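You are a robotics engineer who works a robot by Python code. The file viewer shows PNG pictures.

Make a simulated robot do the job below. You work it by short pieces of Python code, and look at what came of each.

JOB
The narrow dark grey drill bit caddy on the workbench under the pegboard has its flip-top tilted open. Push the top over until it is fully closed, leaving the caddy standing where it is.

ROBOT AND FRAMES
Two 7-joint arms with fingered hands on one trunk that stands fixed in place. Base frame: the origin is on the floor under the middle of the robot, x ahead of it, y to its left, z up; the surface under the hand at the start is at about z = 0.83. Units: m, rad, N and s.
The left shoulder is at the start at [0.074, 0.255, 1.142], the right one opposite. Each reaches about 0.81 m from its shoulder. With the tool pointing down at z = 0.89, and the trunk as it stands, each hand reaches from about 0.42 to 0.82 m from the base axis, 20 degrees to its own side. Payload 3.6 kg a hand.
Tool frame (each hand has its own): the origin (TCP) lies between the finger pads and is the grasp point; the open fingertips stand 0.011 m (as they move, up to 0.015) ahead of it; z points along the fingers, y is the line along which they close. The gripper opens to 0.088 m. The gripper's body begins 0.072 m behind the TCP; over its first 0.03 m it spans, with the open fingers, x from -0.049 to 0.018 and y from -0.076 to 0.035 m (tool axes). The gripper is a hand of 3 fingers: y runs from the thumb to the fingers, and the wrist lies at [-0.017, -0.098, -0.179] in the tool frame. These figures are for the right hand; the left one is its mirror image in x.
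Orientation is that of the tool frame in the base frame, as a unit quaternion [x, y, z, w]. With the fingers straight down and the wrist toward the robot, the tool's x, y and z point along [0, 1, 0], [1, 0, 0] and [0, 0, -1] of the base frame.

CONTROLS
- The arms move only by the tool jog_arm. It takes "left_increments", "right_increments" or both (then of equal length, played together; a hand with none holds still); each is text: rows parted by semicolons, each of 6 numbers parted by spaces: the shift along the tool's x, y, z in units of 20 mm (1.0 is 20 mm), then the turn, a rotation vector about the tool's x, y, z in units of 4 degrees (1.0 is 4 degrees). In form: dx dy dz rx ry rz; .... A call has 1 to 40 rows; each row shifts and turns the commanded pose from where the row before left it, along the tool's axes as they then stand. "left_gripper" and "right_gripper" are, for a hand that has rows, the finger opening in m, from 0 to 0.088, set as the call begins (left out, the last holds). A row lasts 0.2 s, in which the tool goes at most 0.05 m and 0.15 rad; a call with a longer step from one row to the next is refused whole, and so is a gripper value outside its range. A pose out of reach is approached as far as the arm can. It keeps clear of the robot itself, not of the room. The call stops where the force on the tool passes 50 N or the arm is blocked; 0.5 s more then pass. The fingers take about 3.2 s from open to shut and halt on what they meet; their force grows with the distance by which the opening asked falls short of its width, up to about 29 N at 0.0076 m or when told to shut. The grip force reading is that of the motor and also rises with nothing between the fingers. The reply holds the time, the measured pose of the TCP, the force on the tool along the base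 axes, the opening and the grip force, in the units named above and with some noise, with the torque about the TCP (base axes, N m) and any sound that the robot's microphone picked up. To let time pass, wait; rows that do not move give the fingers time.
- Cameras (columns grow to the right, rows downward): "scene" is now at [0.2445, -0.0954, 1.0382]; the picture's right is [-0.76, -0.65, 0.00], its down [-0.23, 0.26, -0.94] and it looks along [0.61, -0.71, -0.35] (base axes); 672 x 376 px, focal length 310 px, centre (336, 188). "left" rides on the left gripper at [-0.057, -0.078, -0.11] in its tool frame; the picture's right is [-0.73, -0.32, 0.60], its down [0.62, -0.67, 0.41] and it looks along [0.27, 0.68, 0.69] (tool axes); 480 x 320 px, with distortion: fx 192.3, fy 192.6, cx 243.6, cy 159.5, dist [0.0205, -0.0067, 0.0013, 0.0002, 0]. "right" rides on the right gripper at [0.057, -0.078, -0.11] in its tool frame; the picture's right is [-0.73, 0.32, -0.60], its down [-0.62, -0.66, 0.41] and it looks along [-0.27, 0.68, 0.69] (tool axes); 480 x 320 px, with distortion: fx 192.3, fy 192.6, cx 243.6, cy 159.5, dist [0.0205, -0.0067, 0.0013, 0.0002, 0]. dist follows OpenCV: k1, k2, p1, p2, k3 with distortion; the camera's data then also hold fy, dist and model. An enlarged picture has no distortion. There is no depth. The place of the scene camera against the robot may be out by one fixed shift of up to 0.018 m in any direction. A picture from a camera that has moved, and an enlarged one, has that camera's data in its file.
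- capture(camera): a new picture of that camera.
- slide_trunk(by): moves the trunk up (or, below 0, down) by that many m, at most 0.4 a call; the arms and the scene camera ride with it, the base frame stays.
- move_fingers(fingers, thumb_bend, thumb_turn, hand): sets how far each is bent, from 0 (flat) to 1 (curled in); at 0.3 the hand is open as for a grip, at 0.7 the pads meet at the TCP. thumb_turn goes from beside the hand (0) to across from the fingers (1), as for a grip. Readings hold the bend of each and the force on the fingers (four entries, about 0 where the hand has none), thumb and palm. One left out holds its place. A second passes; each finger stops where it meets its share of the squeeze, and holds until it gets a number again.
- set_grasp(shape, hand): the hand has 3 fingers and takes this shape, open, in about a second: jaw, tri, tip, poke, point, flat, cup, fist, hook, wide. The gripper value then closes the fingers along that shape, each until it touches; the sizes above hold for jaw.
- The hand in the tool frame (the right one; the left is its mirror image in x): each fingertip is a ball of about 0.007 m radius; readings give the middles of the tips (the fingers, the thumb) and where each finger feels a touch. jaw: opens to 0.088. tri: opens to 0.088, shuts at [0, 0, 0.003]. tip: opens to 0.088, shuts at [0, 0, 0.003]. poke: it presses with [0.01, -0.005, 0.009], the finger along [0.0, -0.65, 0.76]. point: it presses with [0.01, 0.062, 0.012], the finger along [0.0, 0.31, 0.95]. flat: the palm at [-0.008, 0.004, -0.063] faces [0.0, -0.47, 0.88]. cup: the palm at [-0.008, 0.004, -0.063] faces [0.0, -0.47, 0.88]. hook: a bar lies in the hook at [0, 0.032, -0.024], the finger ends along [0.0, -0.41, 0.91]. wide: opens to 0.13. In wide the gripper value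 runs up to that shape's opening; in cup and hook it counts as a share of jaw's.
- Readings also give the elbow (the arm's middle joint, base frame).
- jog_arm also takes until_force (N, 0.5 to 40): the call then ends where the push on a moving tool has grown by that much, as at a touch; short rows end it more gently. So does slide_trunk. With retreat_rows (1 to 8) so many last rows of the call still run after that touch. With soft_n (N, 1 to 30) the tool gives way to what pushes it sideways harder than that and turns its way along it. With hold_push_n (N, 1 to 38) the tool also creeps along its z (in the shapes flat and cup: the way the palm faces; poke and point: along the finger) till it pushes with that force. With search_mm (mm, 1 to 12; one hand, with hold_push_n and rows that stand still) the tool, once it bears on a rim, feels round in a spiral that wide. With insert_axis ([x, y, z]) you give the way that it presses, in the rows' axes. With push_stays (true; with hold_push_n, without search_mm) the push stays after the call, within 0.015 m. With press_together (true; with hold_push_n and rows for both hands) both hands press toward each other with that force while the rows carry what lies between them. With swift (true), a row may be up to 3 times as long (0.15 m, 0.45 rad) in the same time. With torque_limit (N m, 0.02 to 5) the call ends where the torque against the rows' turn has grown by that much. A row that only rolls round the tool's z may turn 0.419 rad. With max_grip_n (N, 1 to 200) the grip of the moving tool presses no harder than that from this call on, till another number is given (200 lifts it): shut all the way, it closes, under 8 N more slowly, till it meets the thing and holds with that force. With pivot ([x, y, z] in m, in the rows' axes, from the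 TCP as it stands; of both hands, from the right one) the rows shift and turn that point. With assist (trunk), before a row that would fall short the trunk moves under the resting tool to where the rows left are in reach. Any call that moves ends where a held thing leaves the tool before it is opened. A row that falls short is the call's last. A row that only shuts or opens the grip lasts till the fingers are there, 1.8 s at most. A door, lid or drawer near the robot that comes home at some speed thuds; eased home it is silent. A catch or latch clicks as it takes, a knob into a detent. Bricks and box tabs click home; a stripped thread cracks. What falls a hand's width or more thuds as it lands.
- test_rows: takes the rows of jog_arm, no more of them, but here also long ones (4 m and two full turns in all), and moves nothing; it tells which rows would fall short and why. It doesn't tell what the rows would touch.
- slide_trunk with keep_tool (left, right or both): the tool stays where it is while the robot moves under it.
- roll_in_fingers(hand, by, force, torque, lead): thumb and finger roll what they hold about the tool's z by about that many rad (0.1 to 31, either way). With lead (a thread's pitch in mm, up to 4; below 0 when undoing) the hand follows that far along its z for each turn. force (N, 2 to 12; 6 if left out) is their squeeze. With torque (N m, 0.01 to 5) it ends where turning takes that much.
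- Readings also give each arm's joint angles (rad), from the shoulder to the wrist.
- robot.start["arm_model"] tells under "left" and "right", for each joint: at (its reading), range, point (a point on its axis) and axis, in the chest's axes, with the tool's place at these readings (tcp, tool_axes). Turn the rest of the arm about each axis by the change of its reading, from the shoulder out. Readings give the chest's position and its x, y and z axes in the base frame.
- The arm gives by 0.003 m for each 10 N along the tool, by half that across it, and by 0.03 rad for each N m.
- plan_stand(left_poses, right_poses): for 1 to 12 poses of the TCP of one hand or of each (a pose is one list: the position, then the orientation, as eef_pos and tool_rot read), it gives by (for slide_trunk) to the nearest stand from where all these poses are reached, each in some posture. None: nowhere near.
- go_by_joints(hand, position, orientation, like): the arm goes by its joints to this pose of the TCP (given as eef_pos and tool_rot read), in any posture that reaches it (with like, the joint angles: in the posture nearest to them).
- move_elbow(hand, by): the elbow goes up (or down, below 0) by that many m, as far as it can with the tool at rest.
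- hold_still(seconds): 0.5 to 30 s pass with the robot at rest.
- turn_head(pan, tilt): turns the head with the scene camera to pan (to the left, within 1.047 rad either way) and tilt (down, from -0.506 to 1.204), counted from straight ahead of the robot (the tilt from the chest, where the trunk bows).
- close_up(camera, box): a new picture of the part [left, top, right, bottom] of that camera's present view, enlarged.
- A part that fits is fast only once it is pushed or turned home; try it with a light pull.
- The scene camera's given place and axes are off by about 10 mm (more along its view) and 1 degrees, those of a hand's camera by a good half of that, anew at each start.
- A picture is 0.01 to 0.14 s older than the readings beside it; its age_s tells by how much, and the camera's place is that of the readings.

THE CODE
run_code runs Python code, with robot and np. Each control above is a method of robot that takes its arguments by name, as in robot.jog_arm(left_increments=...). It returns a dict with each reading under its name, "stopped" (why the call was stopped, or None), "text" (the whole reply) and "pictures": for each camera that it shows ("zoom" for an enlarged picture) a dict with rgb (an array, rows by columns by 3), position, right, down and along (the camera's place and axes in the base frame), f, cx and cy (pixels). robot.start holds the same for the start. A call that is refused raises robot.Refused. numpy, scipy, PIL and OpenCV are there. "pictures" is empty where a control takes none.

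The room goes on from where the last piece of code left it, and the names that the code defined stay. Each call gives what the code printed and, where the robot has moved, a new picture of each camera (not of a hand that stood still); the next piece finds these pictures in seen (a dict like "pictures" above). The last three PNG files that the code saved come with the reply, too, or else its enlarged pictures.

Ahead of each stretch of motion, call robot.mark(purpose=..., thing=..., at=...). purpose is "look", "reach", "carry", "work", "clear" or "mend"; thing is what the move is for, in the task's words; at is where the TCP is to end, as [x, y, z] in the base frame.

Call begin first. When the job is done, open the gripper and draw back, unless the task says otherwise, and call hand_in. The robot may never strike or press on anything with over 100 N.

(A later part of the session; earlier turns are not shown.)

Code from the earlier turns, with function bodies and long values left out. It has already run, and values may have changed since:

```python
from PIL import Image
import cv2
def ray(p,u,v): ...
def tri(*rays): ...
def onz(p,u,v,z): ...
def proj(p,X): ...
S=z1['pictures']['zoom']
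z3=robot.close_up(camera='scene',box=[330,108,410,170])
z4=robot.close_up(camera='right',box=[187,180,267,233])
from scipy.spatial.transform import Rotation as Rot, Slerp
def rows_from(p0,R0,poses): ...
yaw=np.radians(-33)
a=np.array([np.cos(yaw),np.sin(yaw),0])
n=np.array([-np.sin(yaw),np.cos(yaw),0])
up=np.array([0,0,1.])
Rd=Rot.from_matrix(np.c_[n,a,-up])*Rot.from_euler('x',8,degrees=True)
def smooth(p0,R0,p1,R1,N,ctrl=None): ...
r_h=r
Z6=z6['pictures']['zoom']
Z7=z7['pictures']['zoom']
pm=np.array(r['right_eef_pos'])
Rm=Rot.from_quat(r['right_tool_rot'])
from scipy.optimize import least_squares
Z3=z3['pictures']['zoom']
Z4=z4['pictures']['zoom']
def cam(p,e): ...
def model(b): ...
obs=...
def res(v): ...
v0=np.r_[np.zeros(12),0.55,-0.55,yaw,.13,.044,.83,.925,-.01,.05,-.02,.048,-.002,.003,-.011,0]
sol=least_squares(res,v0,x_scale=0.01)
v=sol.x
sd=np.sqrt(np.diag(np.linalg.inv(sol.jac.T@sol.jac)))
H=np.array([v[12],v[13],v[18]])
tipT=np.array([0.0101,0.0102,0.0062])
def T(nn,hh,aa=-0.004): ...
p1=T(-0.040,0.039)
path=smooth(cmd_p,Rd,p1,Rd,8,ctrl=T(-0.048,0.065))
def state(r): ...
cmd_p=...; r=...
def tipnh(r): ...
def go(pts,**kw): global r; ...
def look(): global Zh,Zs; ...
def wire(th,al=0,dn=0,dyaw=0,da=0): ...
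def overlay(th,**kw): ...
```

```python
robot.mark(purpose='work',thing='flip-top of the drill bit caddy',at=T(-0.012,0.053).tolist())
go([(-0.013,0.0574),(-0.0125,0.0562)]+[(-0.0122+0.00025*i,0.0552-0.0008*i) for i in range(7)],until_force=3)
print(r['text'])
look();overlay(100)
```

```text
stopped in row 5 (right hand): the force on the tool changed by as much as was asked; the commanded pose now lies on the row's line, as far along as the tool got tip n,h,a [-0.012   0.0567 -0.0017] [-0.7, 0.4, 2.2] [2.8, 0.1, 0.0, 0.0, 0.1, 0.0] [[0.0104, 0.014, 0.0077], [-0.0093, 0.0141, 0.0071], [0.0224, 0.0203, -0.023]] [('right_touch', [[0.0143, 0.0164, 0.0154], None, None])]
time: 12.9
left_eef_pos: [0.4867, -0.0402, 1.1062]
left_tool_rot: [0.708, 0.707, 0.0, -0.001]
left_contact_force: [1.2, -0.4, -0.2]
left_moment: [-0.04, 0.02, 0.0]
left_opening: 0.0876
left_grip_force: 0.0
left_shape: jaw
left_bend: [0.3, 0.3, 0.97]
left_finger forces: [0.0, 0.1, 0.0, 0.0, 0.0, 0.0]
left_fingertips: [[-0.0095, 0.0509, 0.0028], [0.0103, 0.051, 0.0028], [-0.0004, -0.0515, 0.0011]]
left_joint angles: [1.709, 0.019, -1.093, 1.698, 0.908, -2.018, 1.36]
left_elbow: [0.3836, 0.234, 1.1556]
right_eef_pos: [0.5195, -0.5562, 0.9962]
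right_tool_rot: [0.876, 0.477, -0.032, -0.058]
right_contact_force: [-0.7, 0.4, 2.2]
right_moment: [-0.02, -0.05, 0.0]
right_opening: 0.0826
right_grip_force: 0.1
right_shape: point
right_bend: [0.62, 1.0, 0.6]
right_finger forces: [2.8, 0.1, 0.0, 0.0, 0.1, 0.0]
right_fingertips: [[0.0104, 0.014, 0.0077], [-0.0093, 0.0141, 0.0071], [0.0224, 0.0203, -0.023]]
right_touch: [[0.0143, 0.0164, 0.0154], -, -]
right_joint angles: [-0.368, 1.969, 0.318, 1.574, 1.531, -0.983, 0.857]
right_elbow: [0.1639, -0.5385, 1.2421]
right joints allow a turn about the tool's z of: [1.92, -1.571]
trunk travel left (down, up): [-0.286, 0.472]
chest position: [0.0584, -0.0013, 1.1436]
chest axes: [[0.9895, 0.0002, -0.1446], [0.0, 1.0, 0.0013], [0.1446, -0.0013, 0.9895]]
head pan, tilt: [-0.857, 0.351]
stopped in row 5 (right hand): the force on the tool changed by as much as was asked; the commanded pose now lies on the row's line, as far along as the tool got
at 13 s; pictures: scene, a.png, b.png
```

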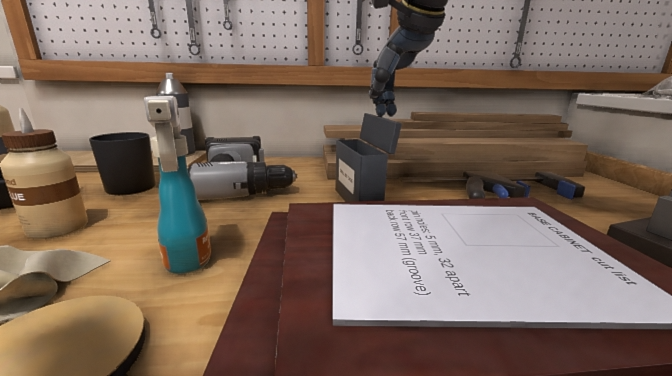

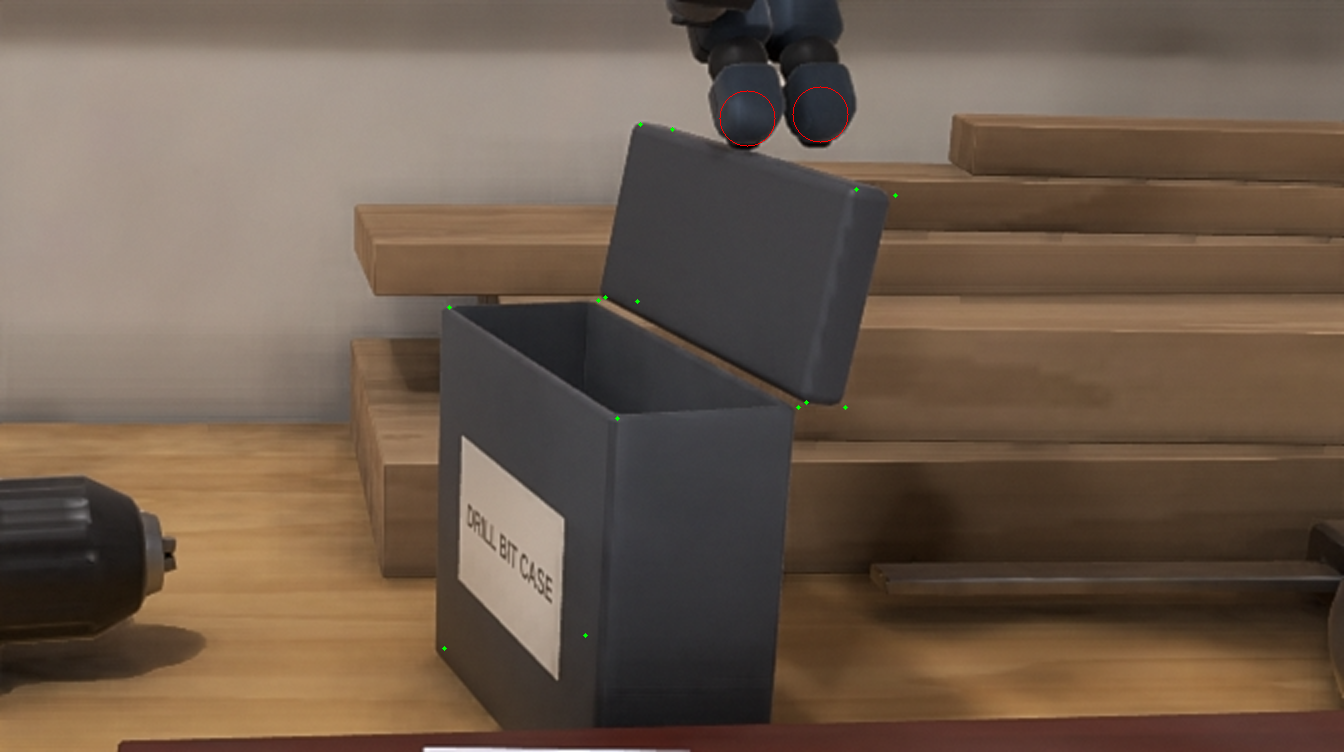

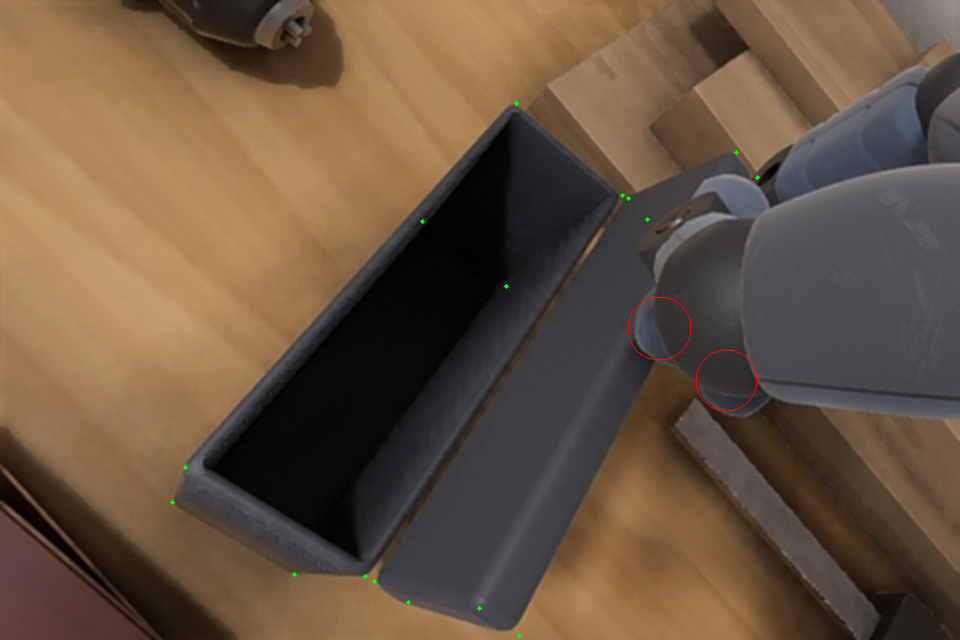

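```python
c=tipnh(r)
robot.mark(purpose='work',thing='flip-top of the drill bit caddy',at=T(c[0]+0.012,c[1]).tolist())
go([(c[0]+0.002*i,c[1]-0.0004) for i in range(1,7)],until_force=10)
look();overlay(85,dn=0.001)
```

```text
None tip n,h,a [-0.0013  0.0568 -0.0001] [-0.7, -0.9, 5.6] [6.2, 0.0, 0.0, 0.1, 0.1, 0.1] [[0.0105, 0.0149, 0.0077], [-0.01, 0.0152, 0.0066], [0.0202, 0.0208, -0.0212]] [('right_touch', [[0.0053, 0.0169, 0.0148], None, None])]
at 15 s; pictures: scene, right, a.png, b.png
```

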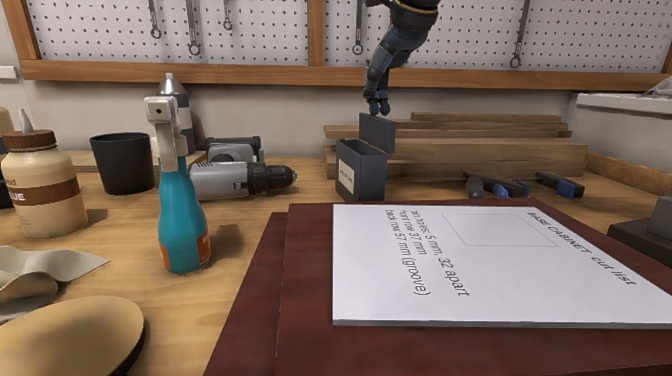

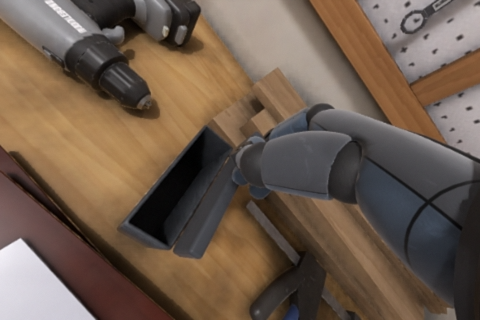

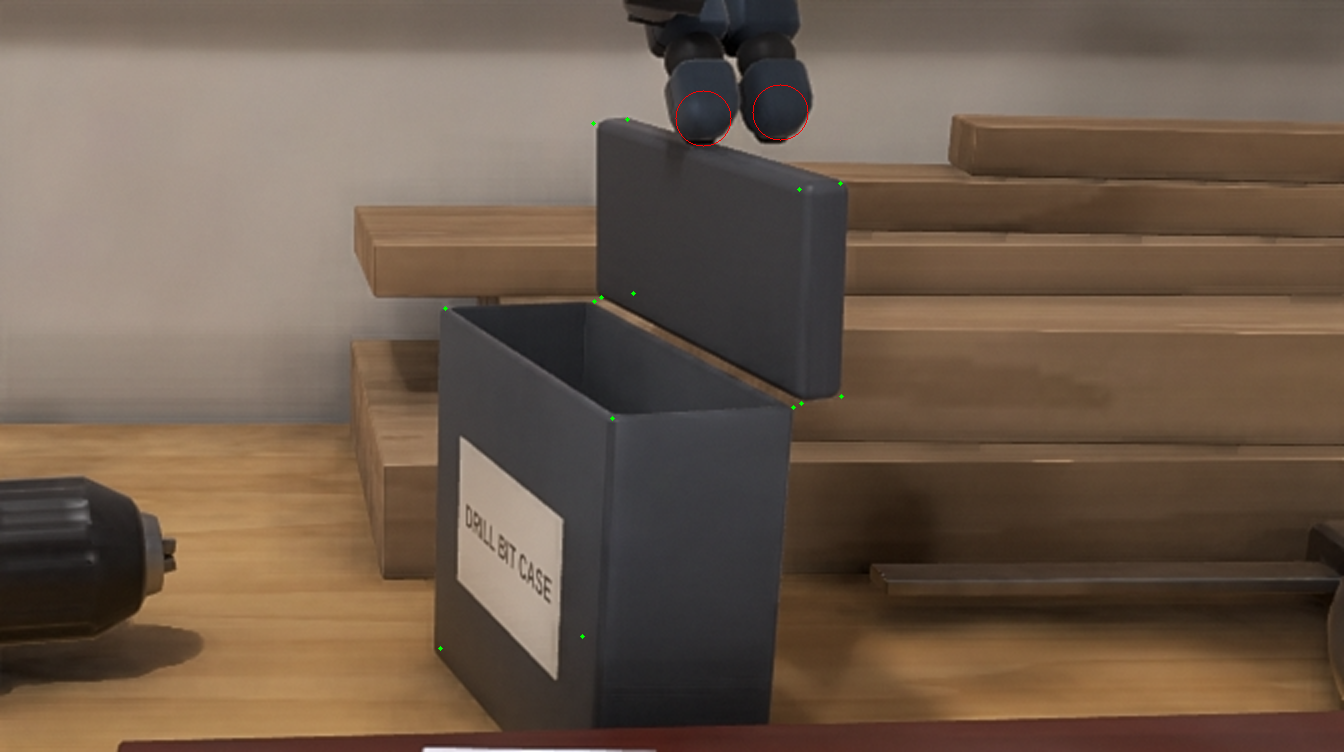

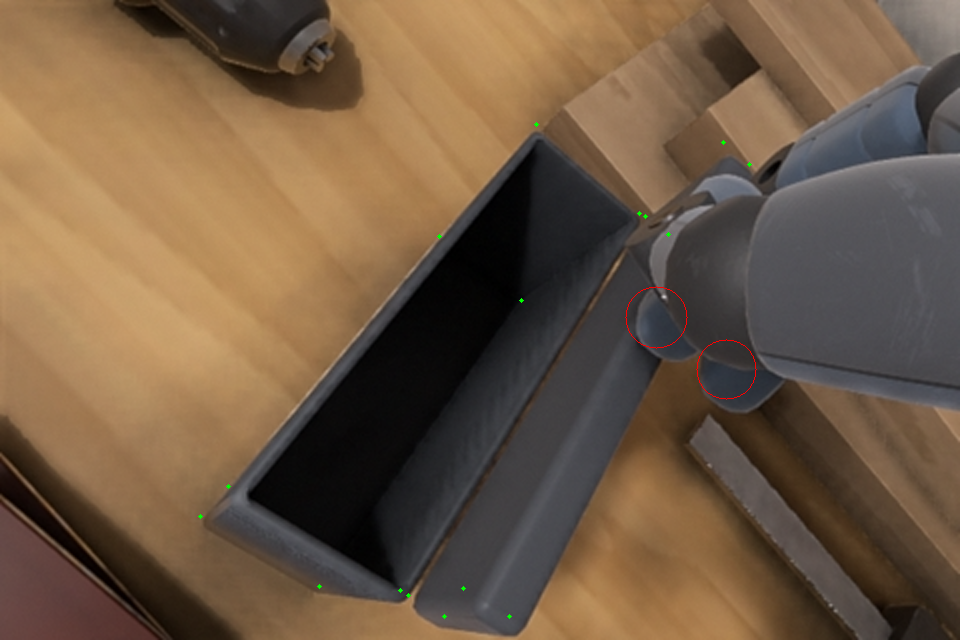

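```python
def arc(th,rr,t):
    th=np.radians(th);return np.array([rr*np.cos(th)-t*np.sin(th),rr*np.sin(th)+t*np.cos(th)])
c=tipnh(r)[:2]
pts=[c+arc(th,.048,.0075)-arc(87,.048,.0075)+np.array([0,0.0015*min(1,(87-th)/18)]) for th in np.linspace(87,62,8)[1:]]
robot.mark(purpose='work',thing='flip-top of the drill bit caddy',at=T(*pts[-1]).tolist())
go(pts,until_force=8)
look();overlay(62,dn=0.001)
```

```text
None tip n,h,a [0.0192 0.0547 0.0026] [0.3, 0.2, 1.1] [1.3, 0.0, 0.0, 0.1, 0.0, 0.0] [[0.0094, 0.0173, 0.0067], [-0.0097, 0.0174, 0.0071], [0.0202, 0.0223, -0.0213]] [('right_touch', [[0.0055, 0.0187, 0.0155], None, None])]
at 16 s; pictures: scene, right, a.png, b.png
```

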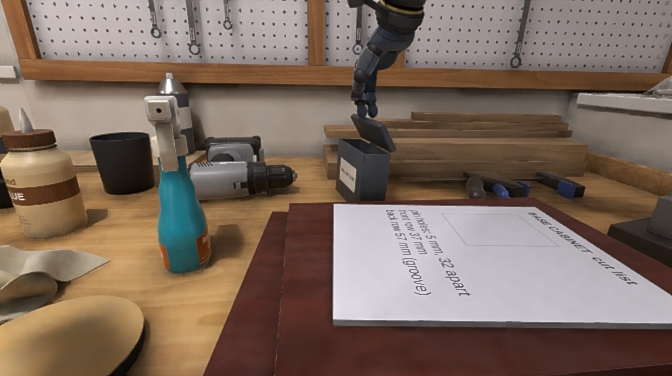

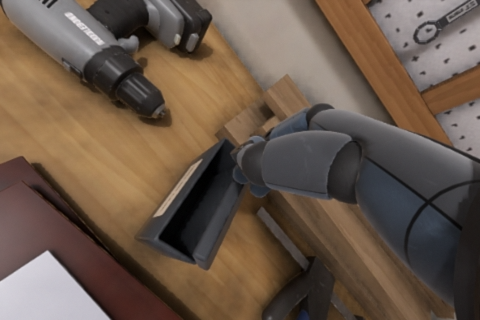

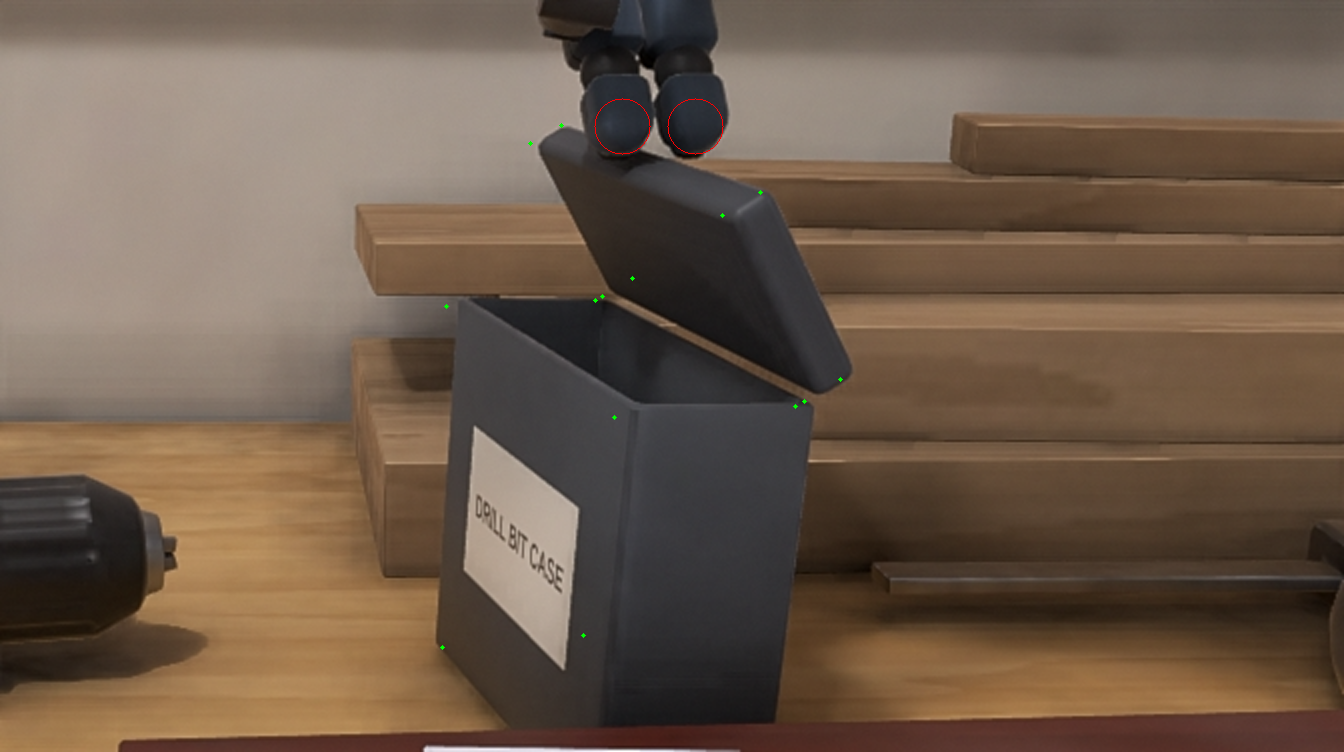

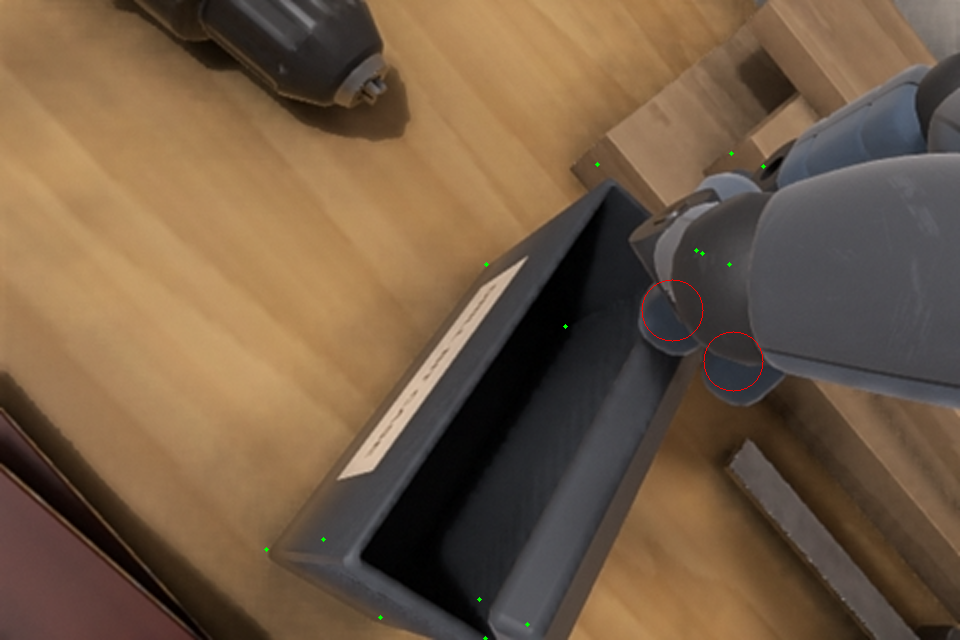

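```python
robot.mark(purpose='work',thing='flip-top of the drill bit caddy',at=T(0.013,0.058).tolist())
go([(0.021,0.0552),(0.0225,0.056),(0.023,0.0575),(0.021,0.059),(0.017,0.059),(0.013,0.058)])
look();overlay(59,dn=0.001)
```

```text
None tip n,h,a [ 0.0144  0.0578 -0.0011] [0.2, -0.4, 0.7] [0.0, 0.1, 0.1, 0.1, 0.0, 0.0] [[0.0109, 0.0117, 0.0059], [-0.01, 0.0125, 0.0055], [0.0201, 0.0213, -0.0191]] []
at 18 s; pictures: scene, right, a.png, b.png
```

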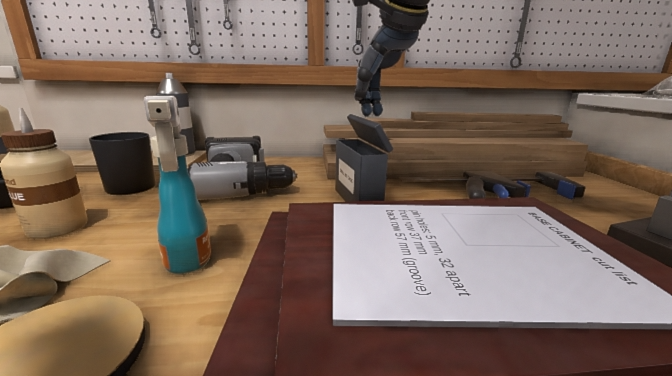

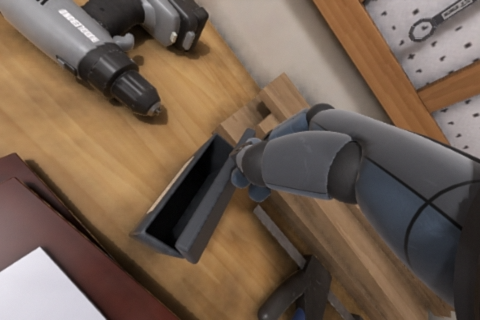

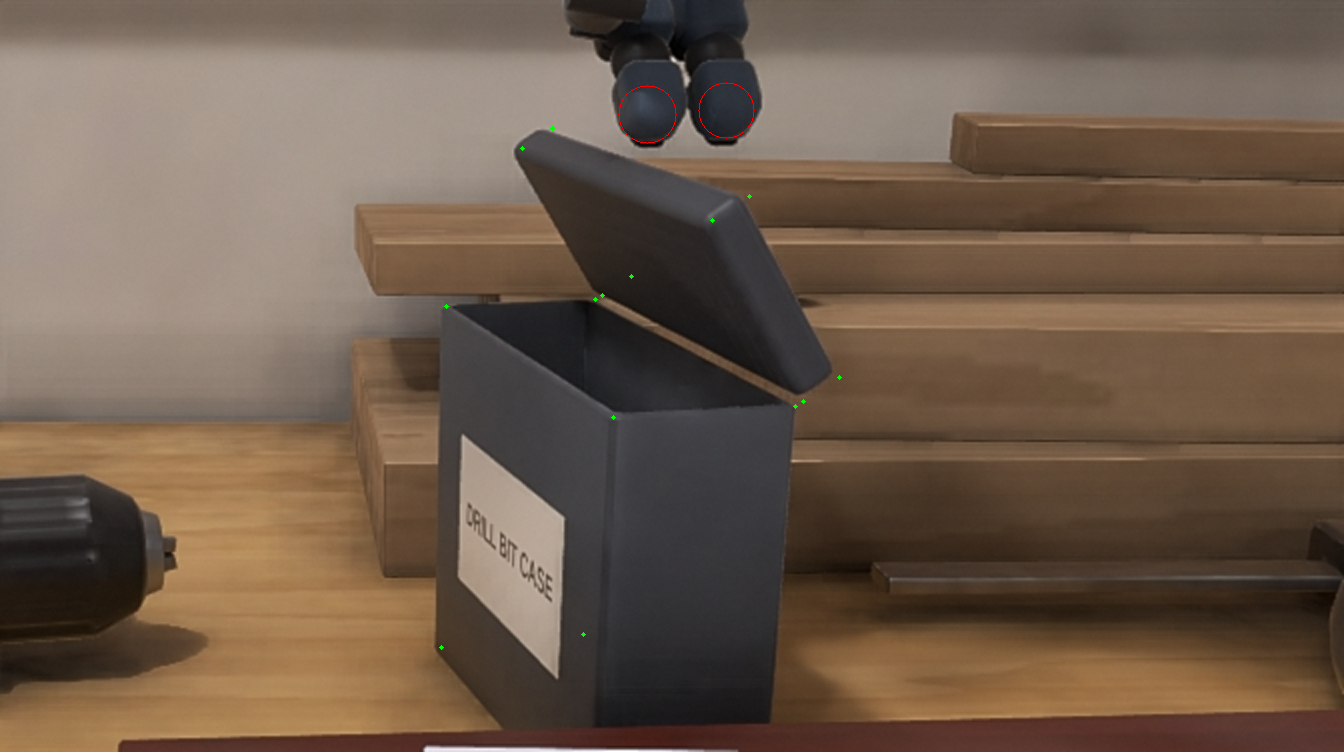

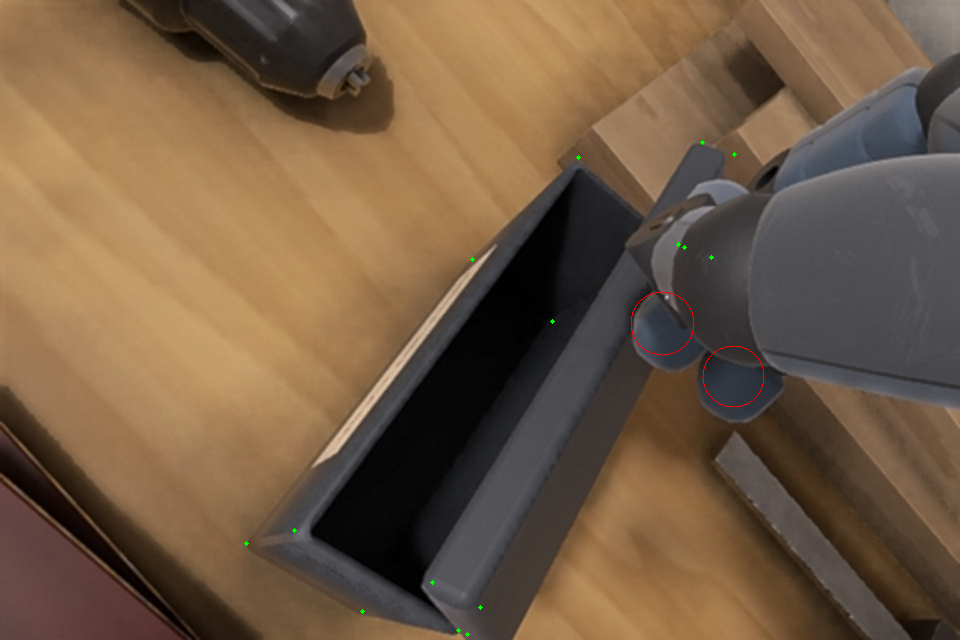

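```python
c=np.array([0.0157,0.0556])
pts=[c]+[c+arc(th,.0475,.0095)-arc(57,.0475,.0095) for th in np.linspace(57,12,10)[1:]]
robot.mark(purpose='work',thing='flip-top of the drill bit caddy',at=T(*pts[-1]).tolist())
go(pts,until_force=6);print(pts[-1])
look();overlay(12,dn=0.001)
```

```text
None tip n,h,a [ 0.0411  0.0274 -0.0009] [-0.4, 0.8, 0.0] [0.1, 0.0, 0.0, 0.0, 0.1, 0.1] [[0.0106, 0.0129, 0.0071], [-0.0104, 0.013, 0.0068], [0.0211, 0.0206, -0.0204]] []
[0.0423 0.0298]
at 21 s; pictures: scene, right, a.png, b.png
```

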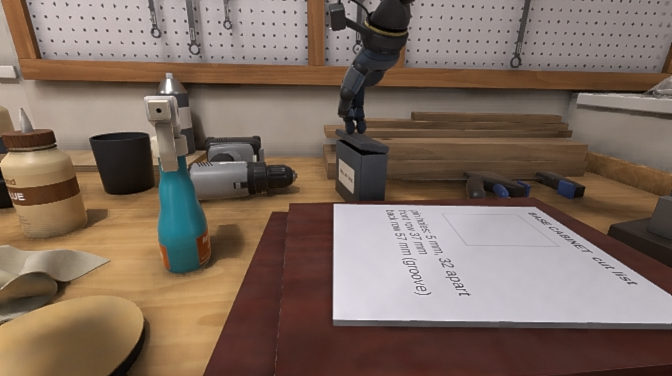

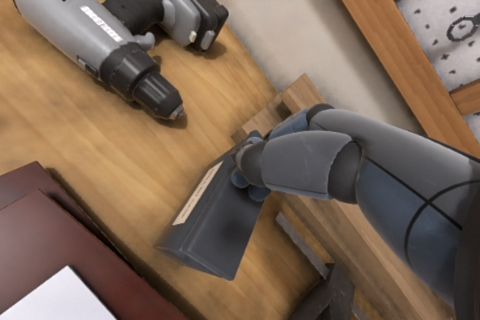

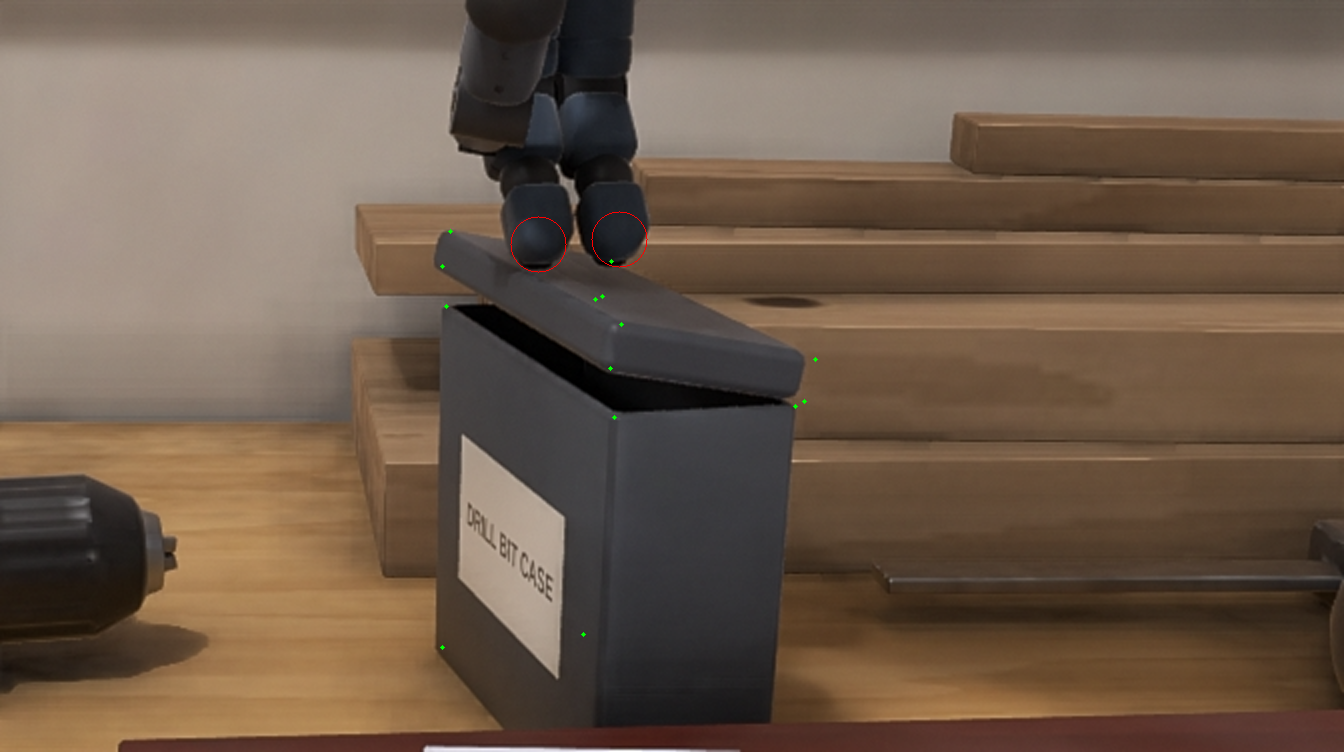

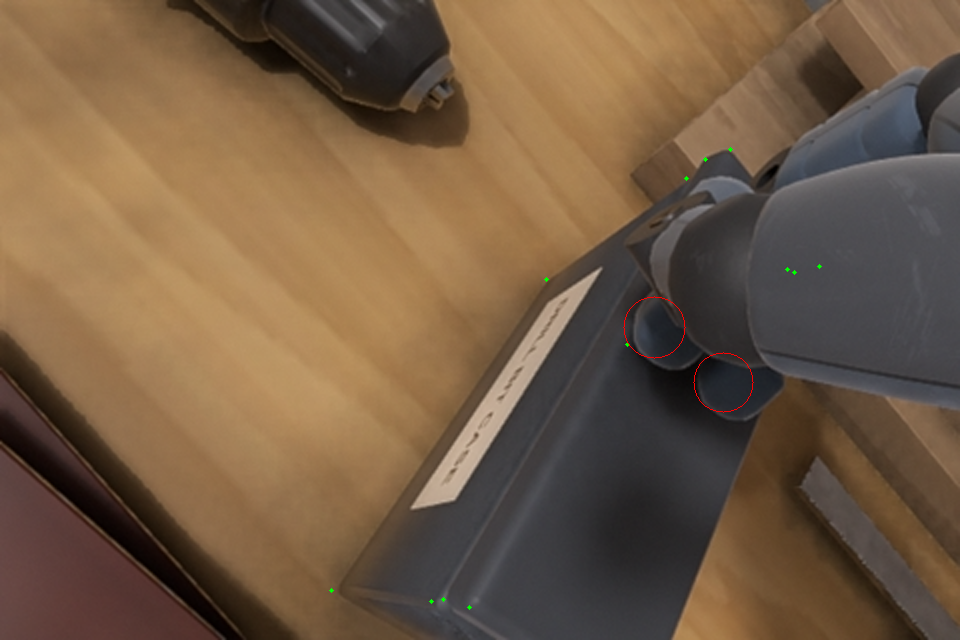

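```python
pts=[(0.038,0.0280),(0.034,0.0272),(0.033,0.0255),(0.0334,0.0235),(0.0338,0.022)]+[(0.034+0.0001*i,0.021-0.001*i) for i in range(8)]
robot.mark(purpose='work',thing='flip-top of the drill bit caddy',at=T(0.0345,0.017).tolist())
go(pts,until_force=5);print(r['text'])
look();overlay(0,dn=0.001)
```

```text
stopped in row 11 (right hand): the force on the tool changed by as much as was asked; the commanded pose now lies on the row's line, as far along as the tool got tip n,h,a [0.0357 0.0212 0.002 ] [-0.3, 0.5, 0.2] [0.7, 0.0, 0.0, 0.0, 0.1, 0.1] [[0.0105, 0.0152, 0.0062], [-0.0103, 0.015, 0.0068], [0.0209, 0.0209, -0.0211]] [('right_touch', [[0.0105, 0.0164, 0.0151], None, None])]
time: 23.3
left_eef_pos: [0.4869, -0.0405, 1.1061]
left_tool_rot: [0.708, 0.707, 0.001, -0.002]
left_contact_force: [-0.3, 0.2, -1.3]
left_moment: [0.0, 0.02, 0.02]
left_opening: 0.0876
left_grip_force: 0.0
left_shape: jaw
left_bend: [0.3, 0.3, 0.97]
left_finger forces: [0.0, 0.0, 0.0, 0.0, 0.1, 0.0]
left_fingertips: [[-0.0095, 0.0509, 0.0028], [0.0103, 0.051, 0.0028], [-0.0004, -0.0515, 0.0011]]
left_joint angles: [1.709, 0.017, -1.091, 1.7, 0.908, -2.019, 1.361]
left_elbow: [0.3874, 0.2345, 1.1518]
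right_eef_pos: [0.5473, -0.5176, 0.9594]
right_tool_rot: [0.876, 0.478, -0.032, -0.057]
right_contact_force: [-0.3, 0.5, 0.2]
right_moment: [0.01, -0.03, 0.01]
right_opening: 0.0826
right_grip_force: 0.0
right_shape: point
right_bend: [0.61, 1.0, 0.56]
right_finger forces: [0.7, 0.0, 0.0, 0.0, 0.1, 0.1]
right_fingertips: [[0.0105, 0.0152, 0.0062], [-0.0103, 0.015, 0.0068], [0.0209, 0.0209, -0.0211]]
right_touch: [[0.0105, 0.0164, 0.0151], -, -]
right_joint angles: [-0.559, 2.091, 0.363, 1.59, 1.506, -0.862, 1.037]
right_elbow: [0.2012, -0.5223, 1.2483]
right joints allow a turn about the tool's z of: [1.745, -1.571]
trunk travel left (down, up): [-0.286, 0.472]
chest position: [0.0587, -0.0013, 1.1435]
chest axes: [[0.9894, 0.0002, -0.1452], [0.0, 1.0, 0.0014], [0.1452, -0.0014, 0.9894]]
head pan, tilt: [-0.857, 0.351]
heard: thud
stopped in row 11 (right hand): the force on the tool changed by as much as was asked; the commanded pose now lies on the row's line, as far along as the tool got
at 23 s; pictures: scene, right, a.png, b.png
```

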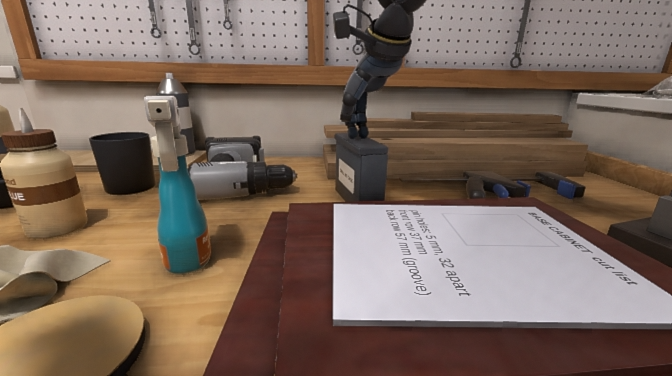

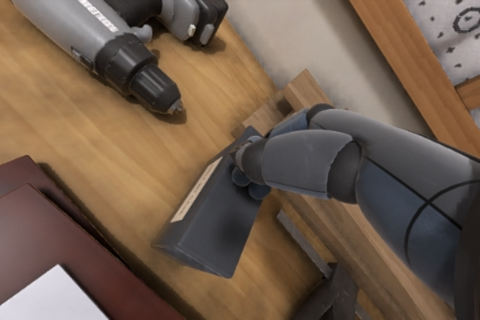

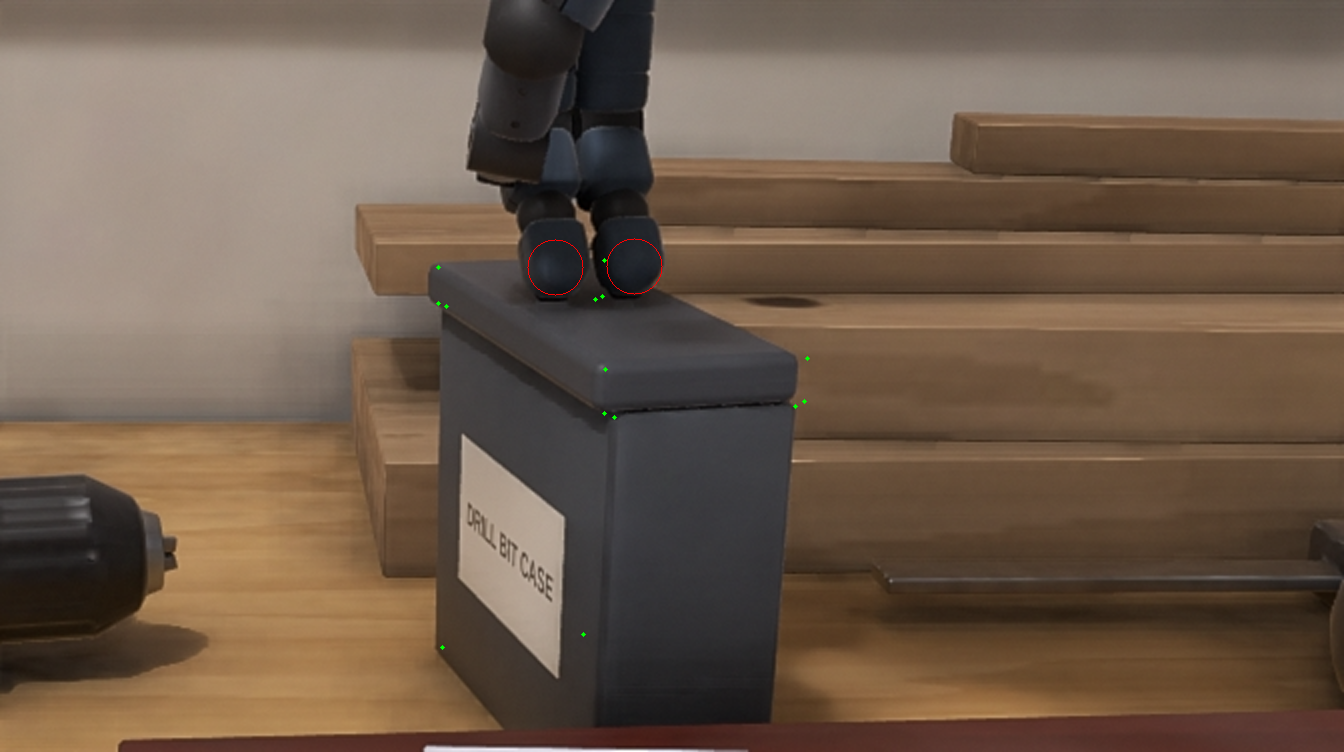

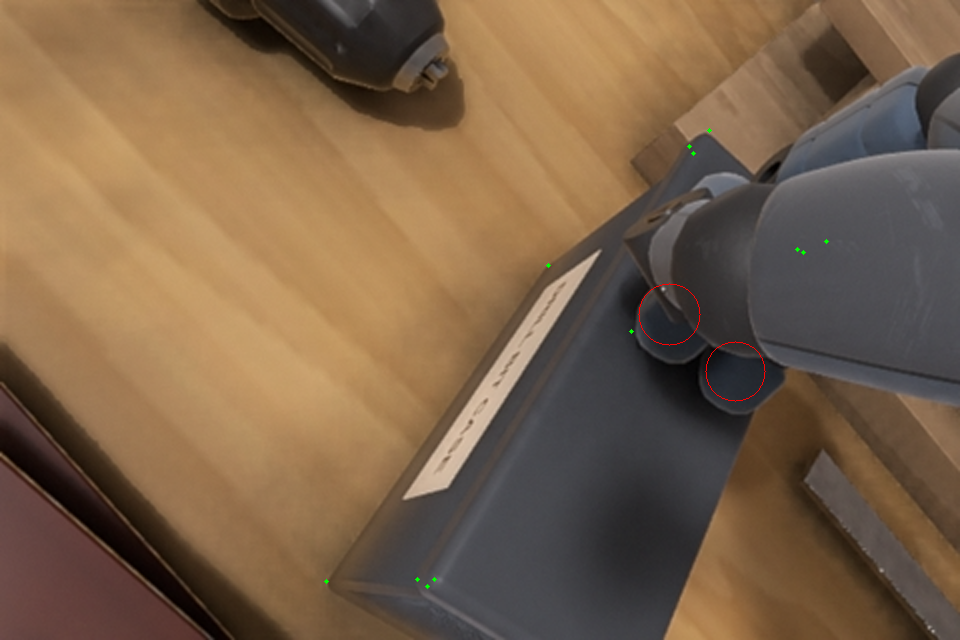

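```python
p=np.array(r['right_eef_pos']);Rm=Rot.from_quat(r['right_tool_rot'])
pe=p+0.15*up-0.08*a
robot.mark(purpose='clear',thing='drill bit caddy',at=pe.tolist())
r=robot.jog_arm(right_increments=rows_from(p,Rm,smooth(p,Rm,pe,Rm,10,ctrl=p+0.10*up)));print(r['text'])
zf=robot.close_up(camera='scene',box=[310,100,430,215])['pictures']['zoom']
Image.fromarray(np.vstack([S['rgb'],zf['rgb']])).save('a.png')
zg=robot.close_up(camera='scene',box=[325,120,405,182])['pictures']['zoom']
Image.fromarray(zg['rgb']).resize((1344,752),Image.LANCZOS).save('b.png')
```

```text
time: 25.8
left_eef_pos: [0.487, -0.0405, 1.1061]
left_tool_rot: [0.708, 0.707, 0.001, -0.002]
left_contact_force: [0.2, -0.2, 0.4]
left_moment: [0.0, -0.02, 0.04]
left_opening: 0.0876
left_grip_force: 0.1
left_shape: jaw
left_bend: [0.3, 0.3, 0.97]
left_finger forces: [0.1, 0.1, 0.1, 0.0, 0.1, 0.0]
left_fingertips: [[-0.0095, 0.0509, 0.0028], [0.0103, 0.051, 0.0028], [-0.0004, -0.0515, 0.0011]]
left_joint angles: [1.709, 0.017, -1.093, 1.698, 0.908, -2.018, 1.36]
left_elbow: [0.3874, 0.2345, 1.1518]
right_eef_pos: [0.4798, -0.4735, 1.1108]
right_tool_rot: [0.877, 0.475, -0.032, -0.061]
right_contact_force: [0.1, 0.0, -0.2]
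right_moment: [-0.01, -0.01, 0.03]
right_opening: 0.0826
right_grip_force: 0.0
right_shape: point
right_bend: [0.65, 1.0, 0.55]
right_finger forces: [0.0, 0.0, 0.1, 0.0, 0.0, 0.1]
right_fingertips: [[0.0091, 0.0111, 0.0061], [-0.0101, 0.0108, 0.0062], [0.0218, 0.02, -0.0216]]
right_joint angles: [-0.038, 2.044, 0.349, 1.817, 1.628, -1.299, 1.012]
right_elbow: [0.1291, -0.5283, 1.2833]
right joints allow a turn about the tool's z of: [1.745, -2.269]
trunk travel left (down, up): [-0.286, 0.472]
chest position: [0.0585, -0.0013, 1.1435]
chest axes: [[0.9894, 0.0002, -0.1449], [0.0, 1.0, 0.0014], [0.1449, -0.0014, 0.9894]]
head pan, tilt: [-0.857, 0.351]
at 26 s; pictures: scene, right, a.png, b.png
```

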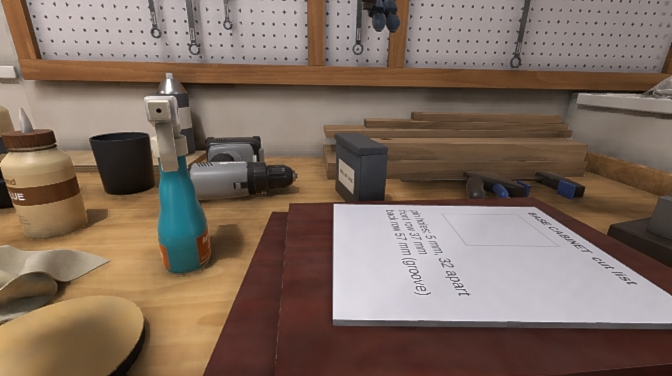

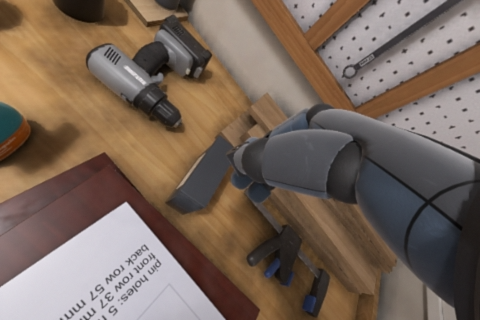

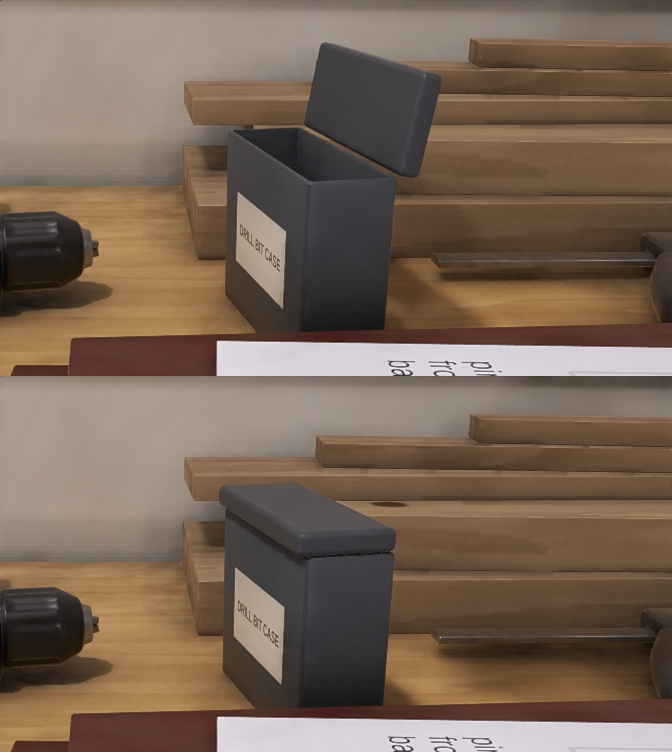

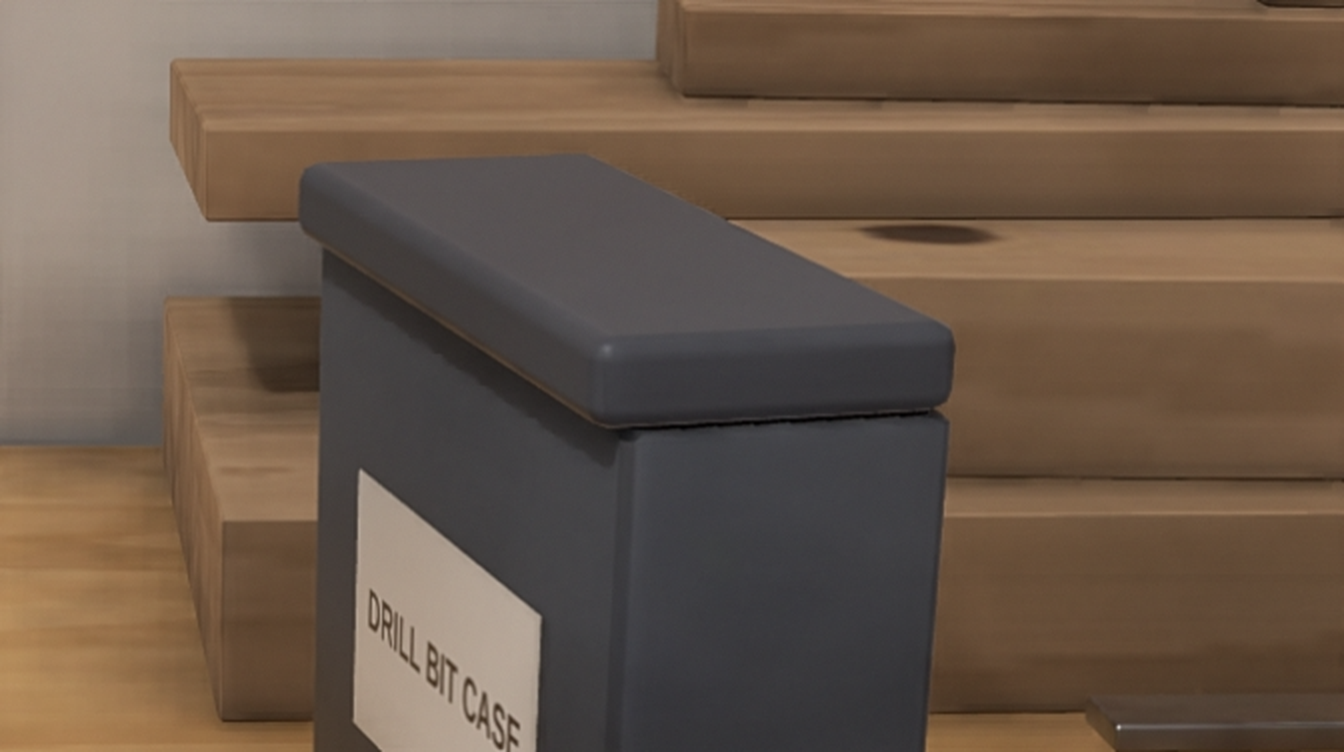

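Request:
hand_in()

```text
Handed in.
```

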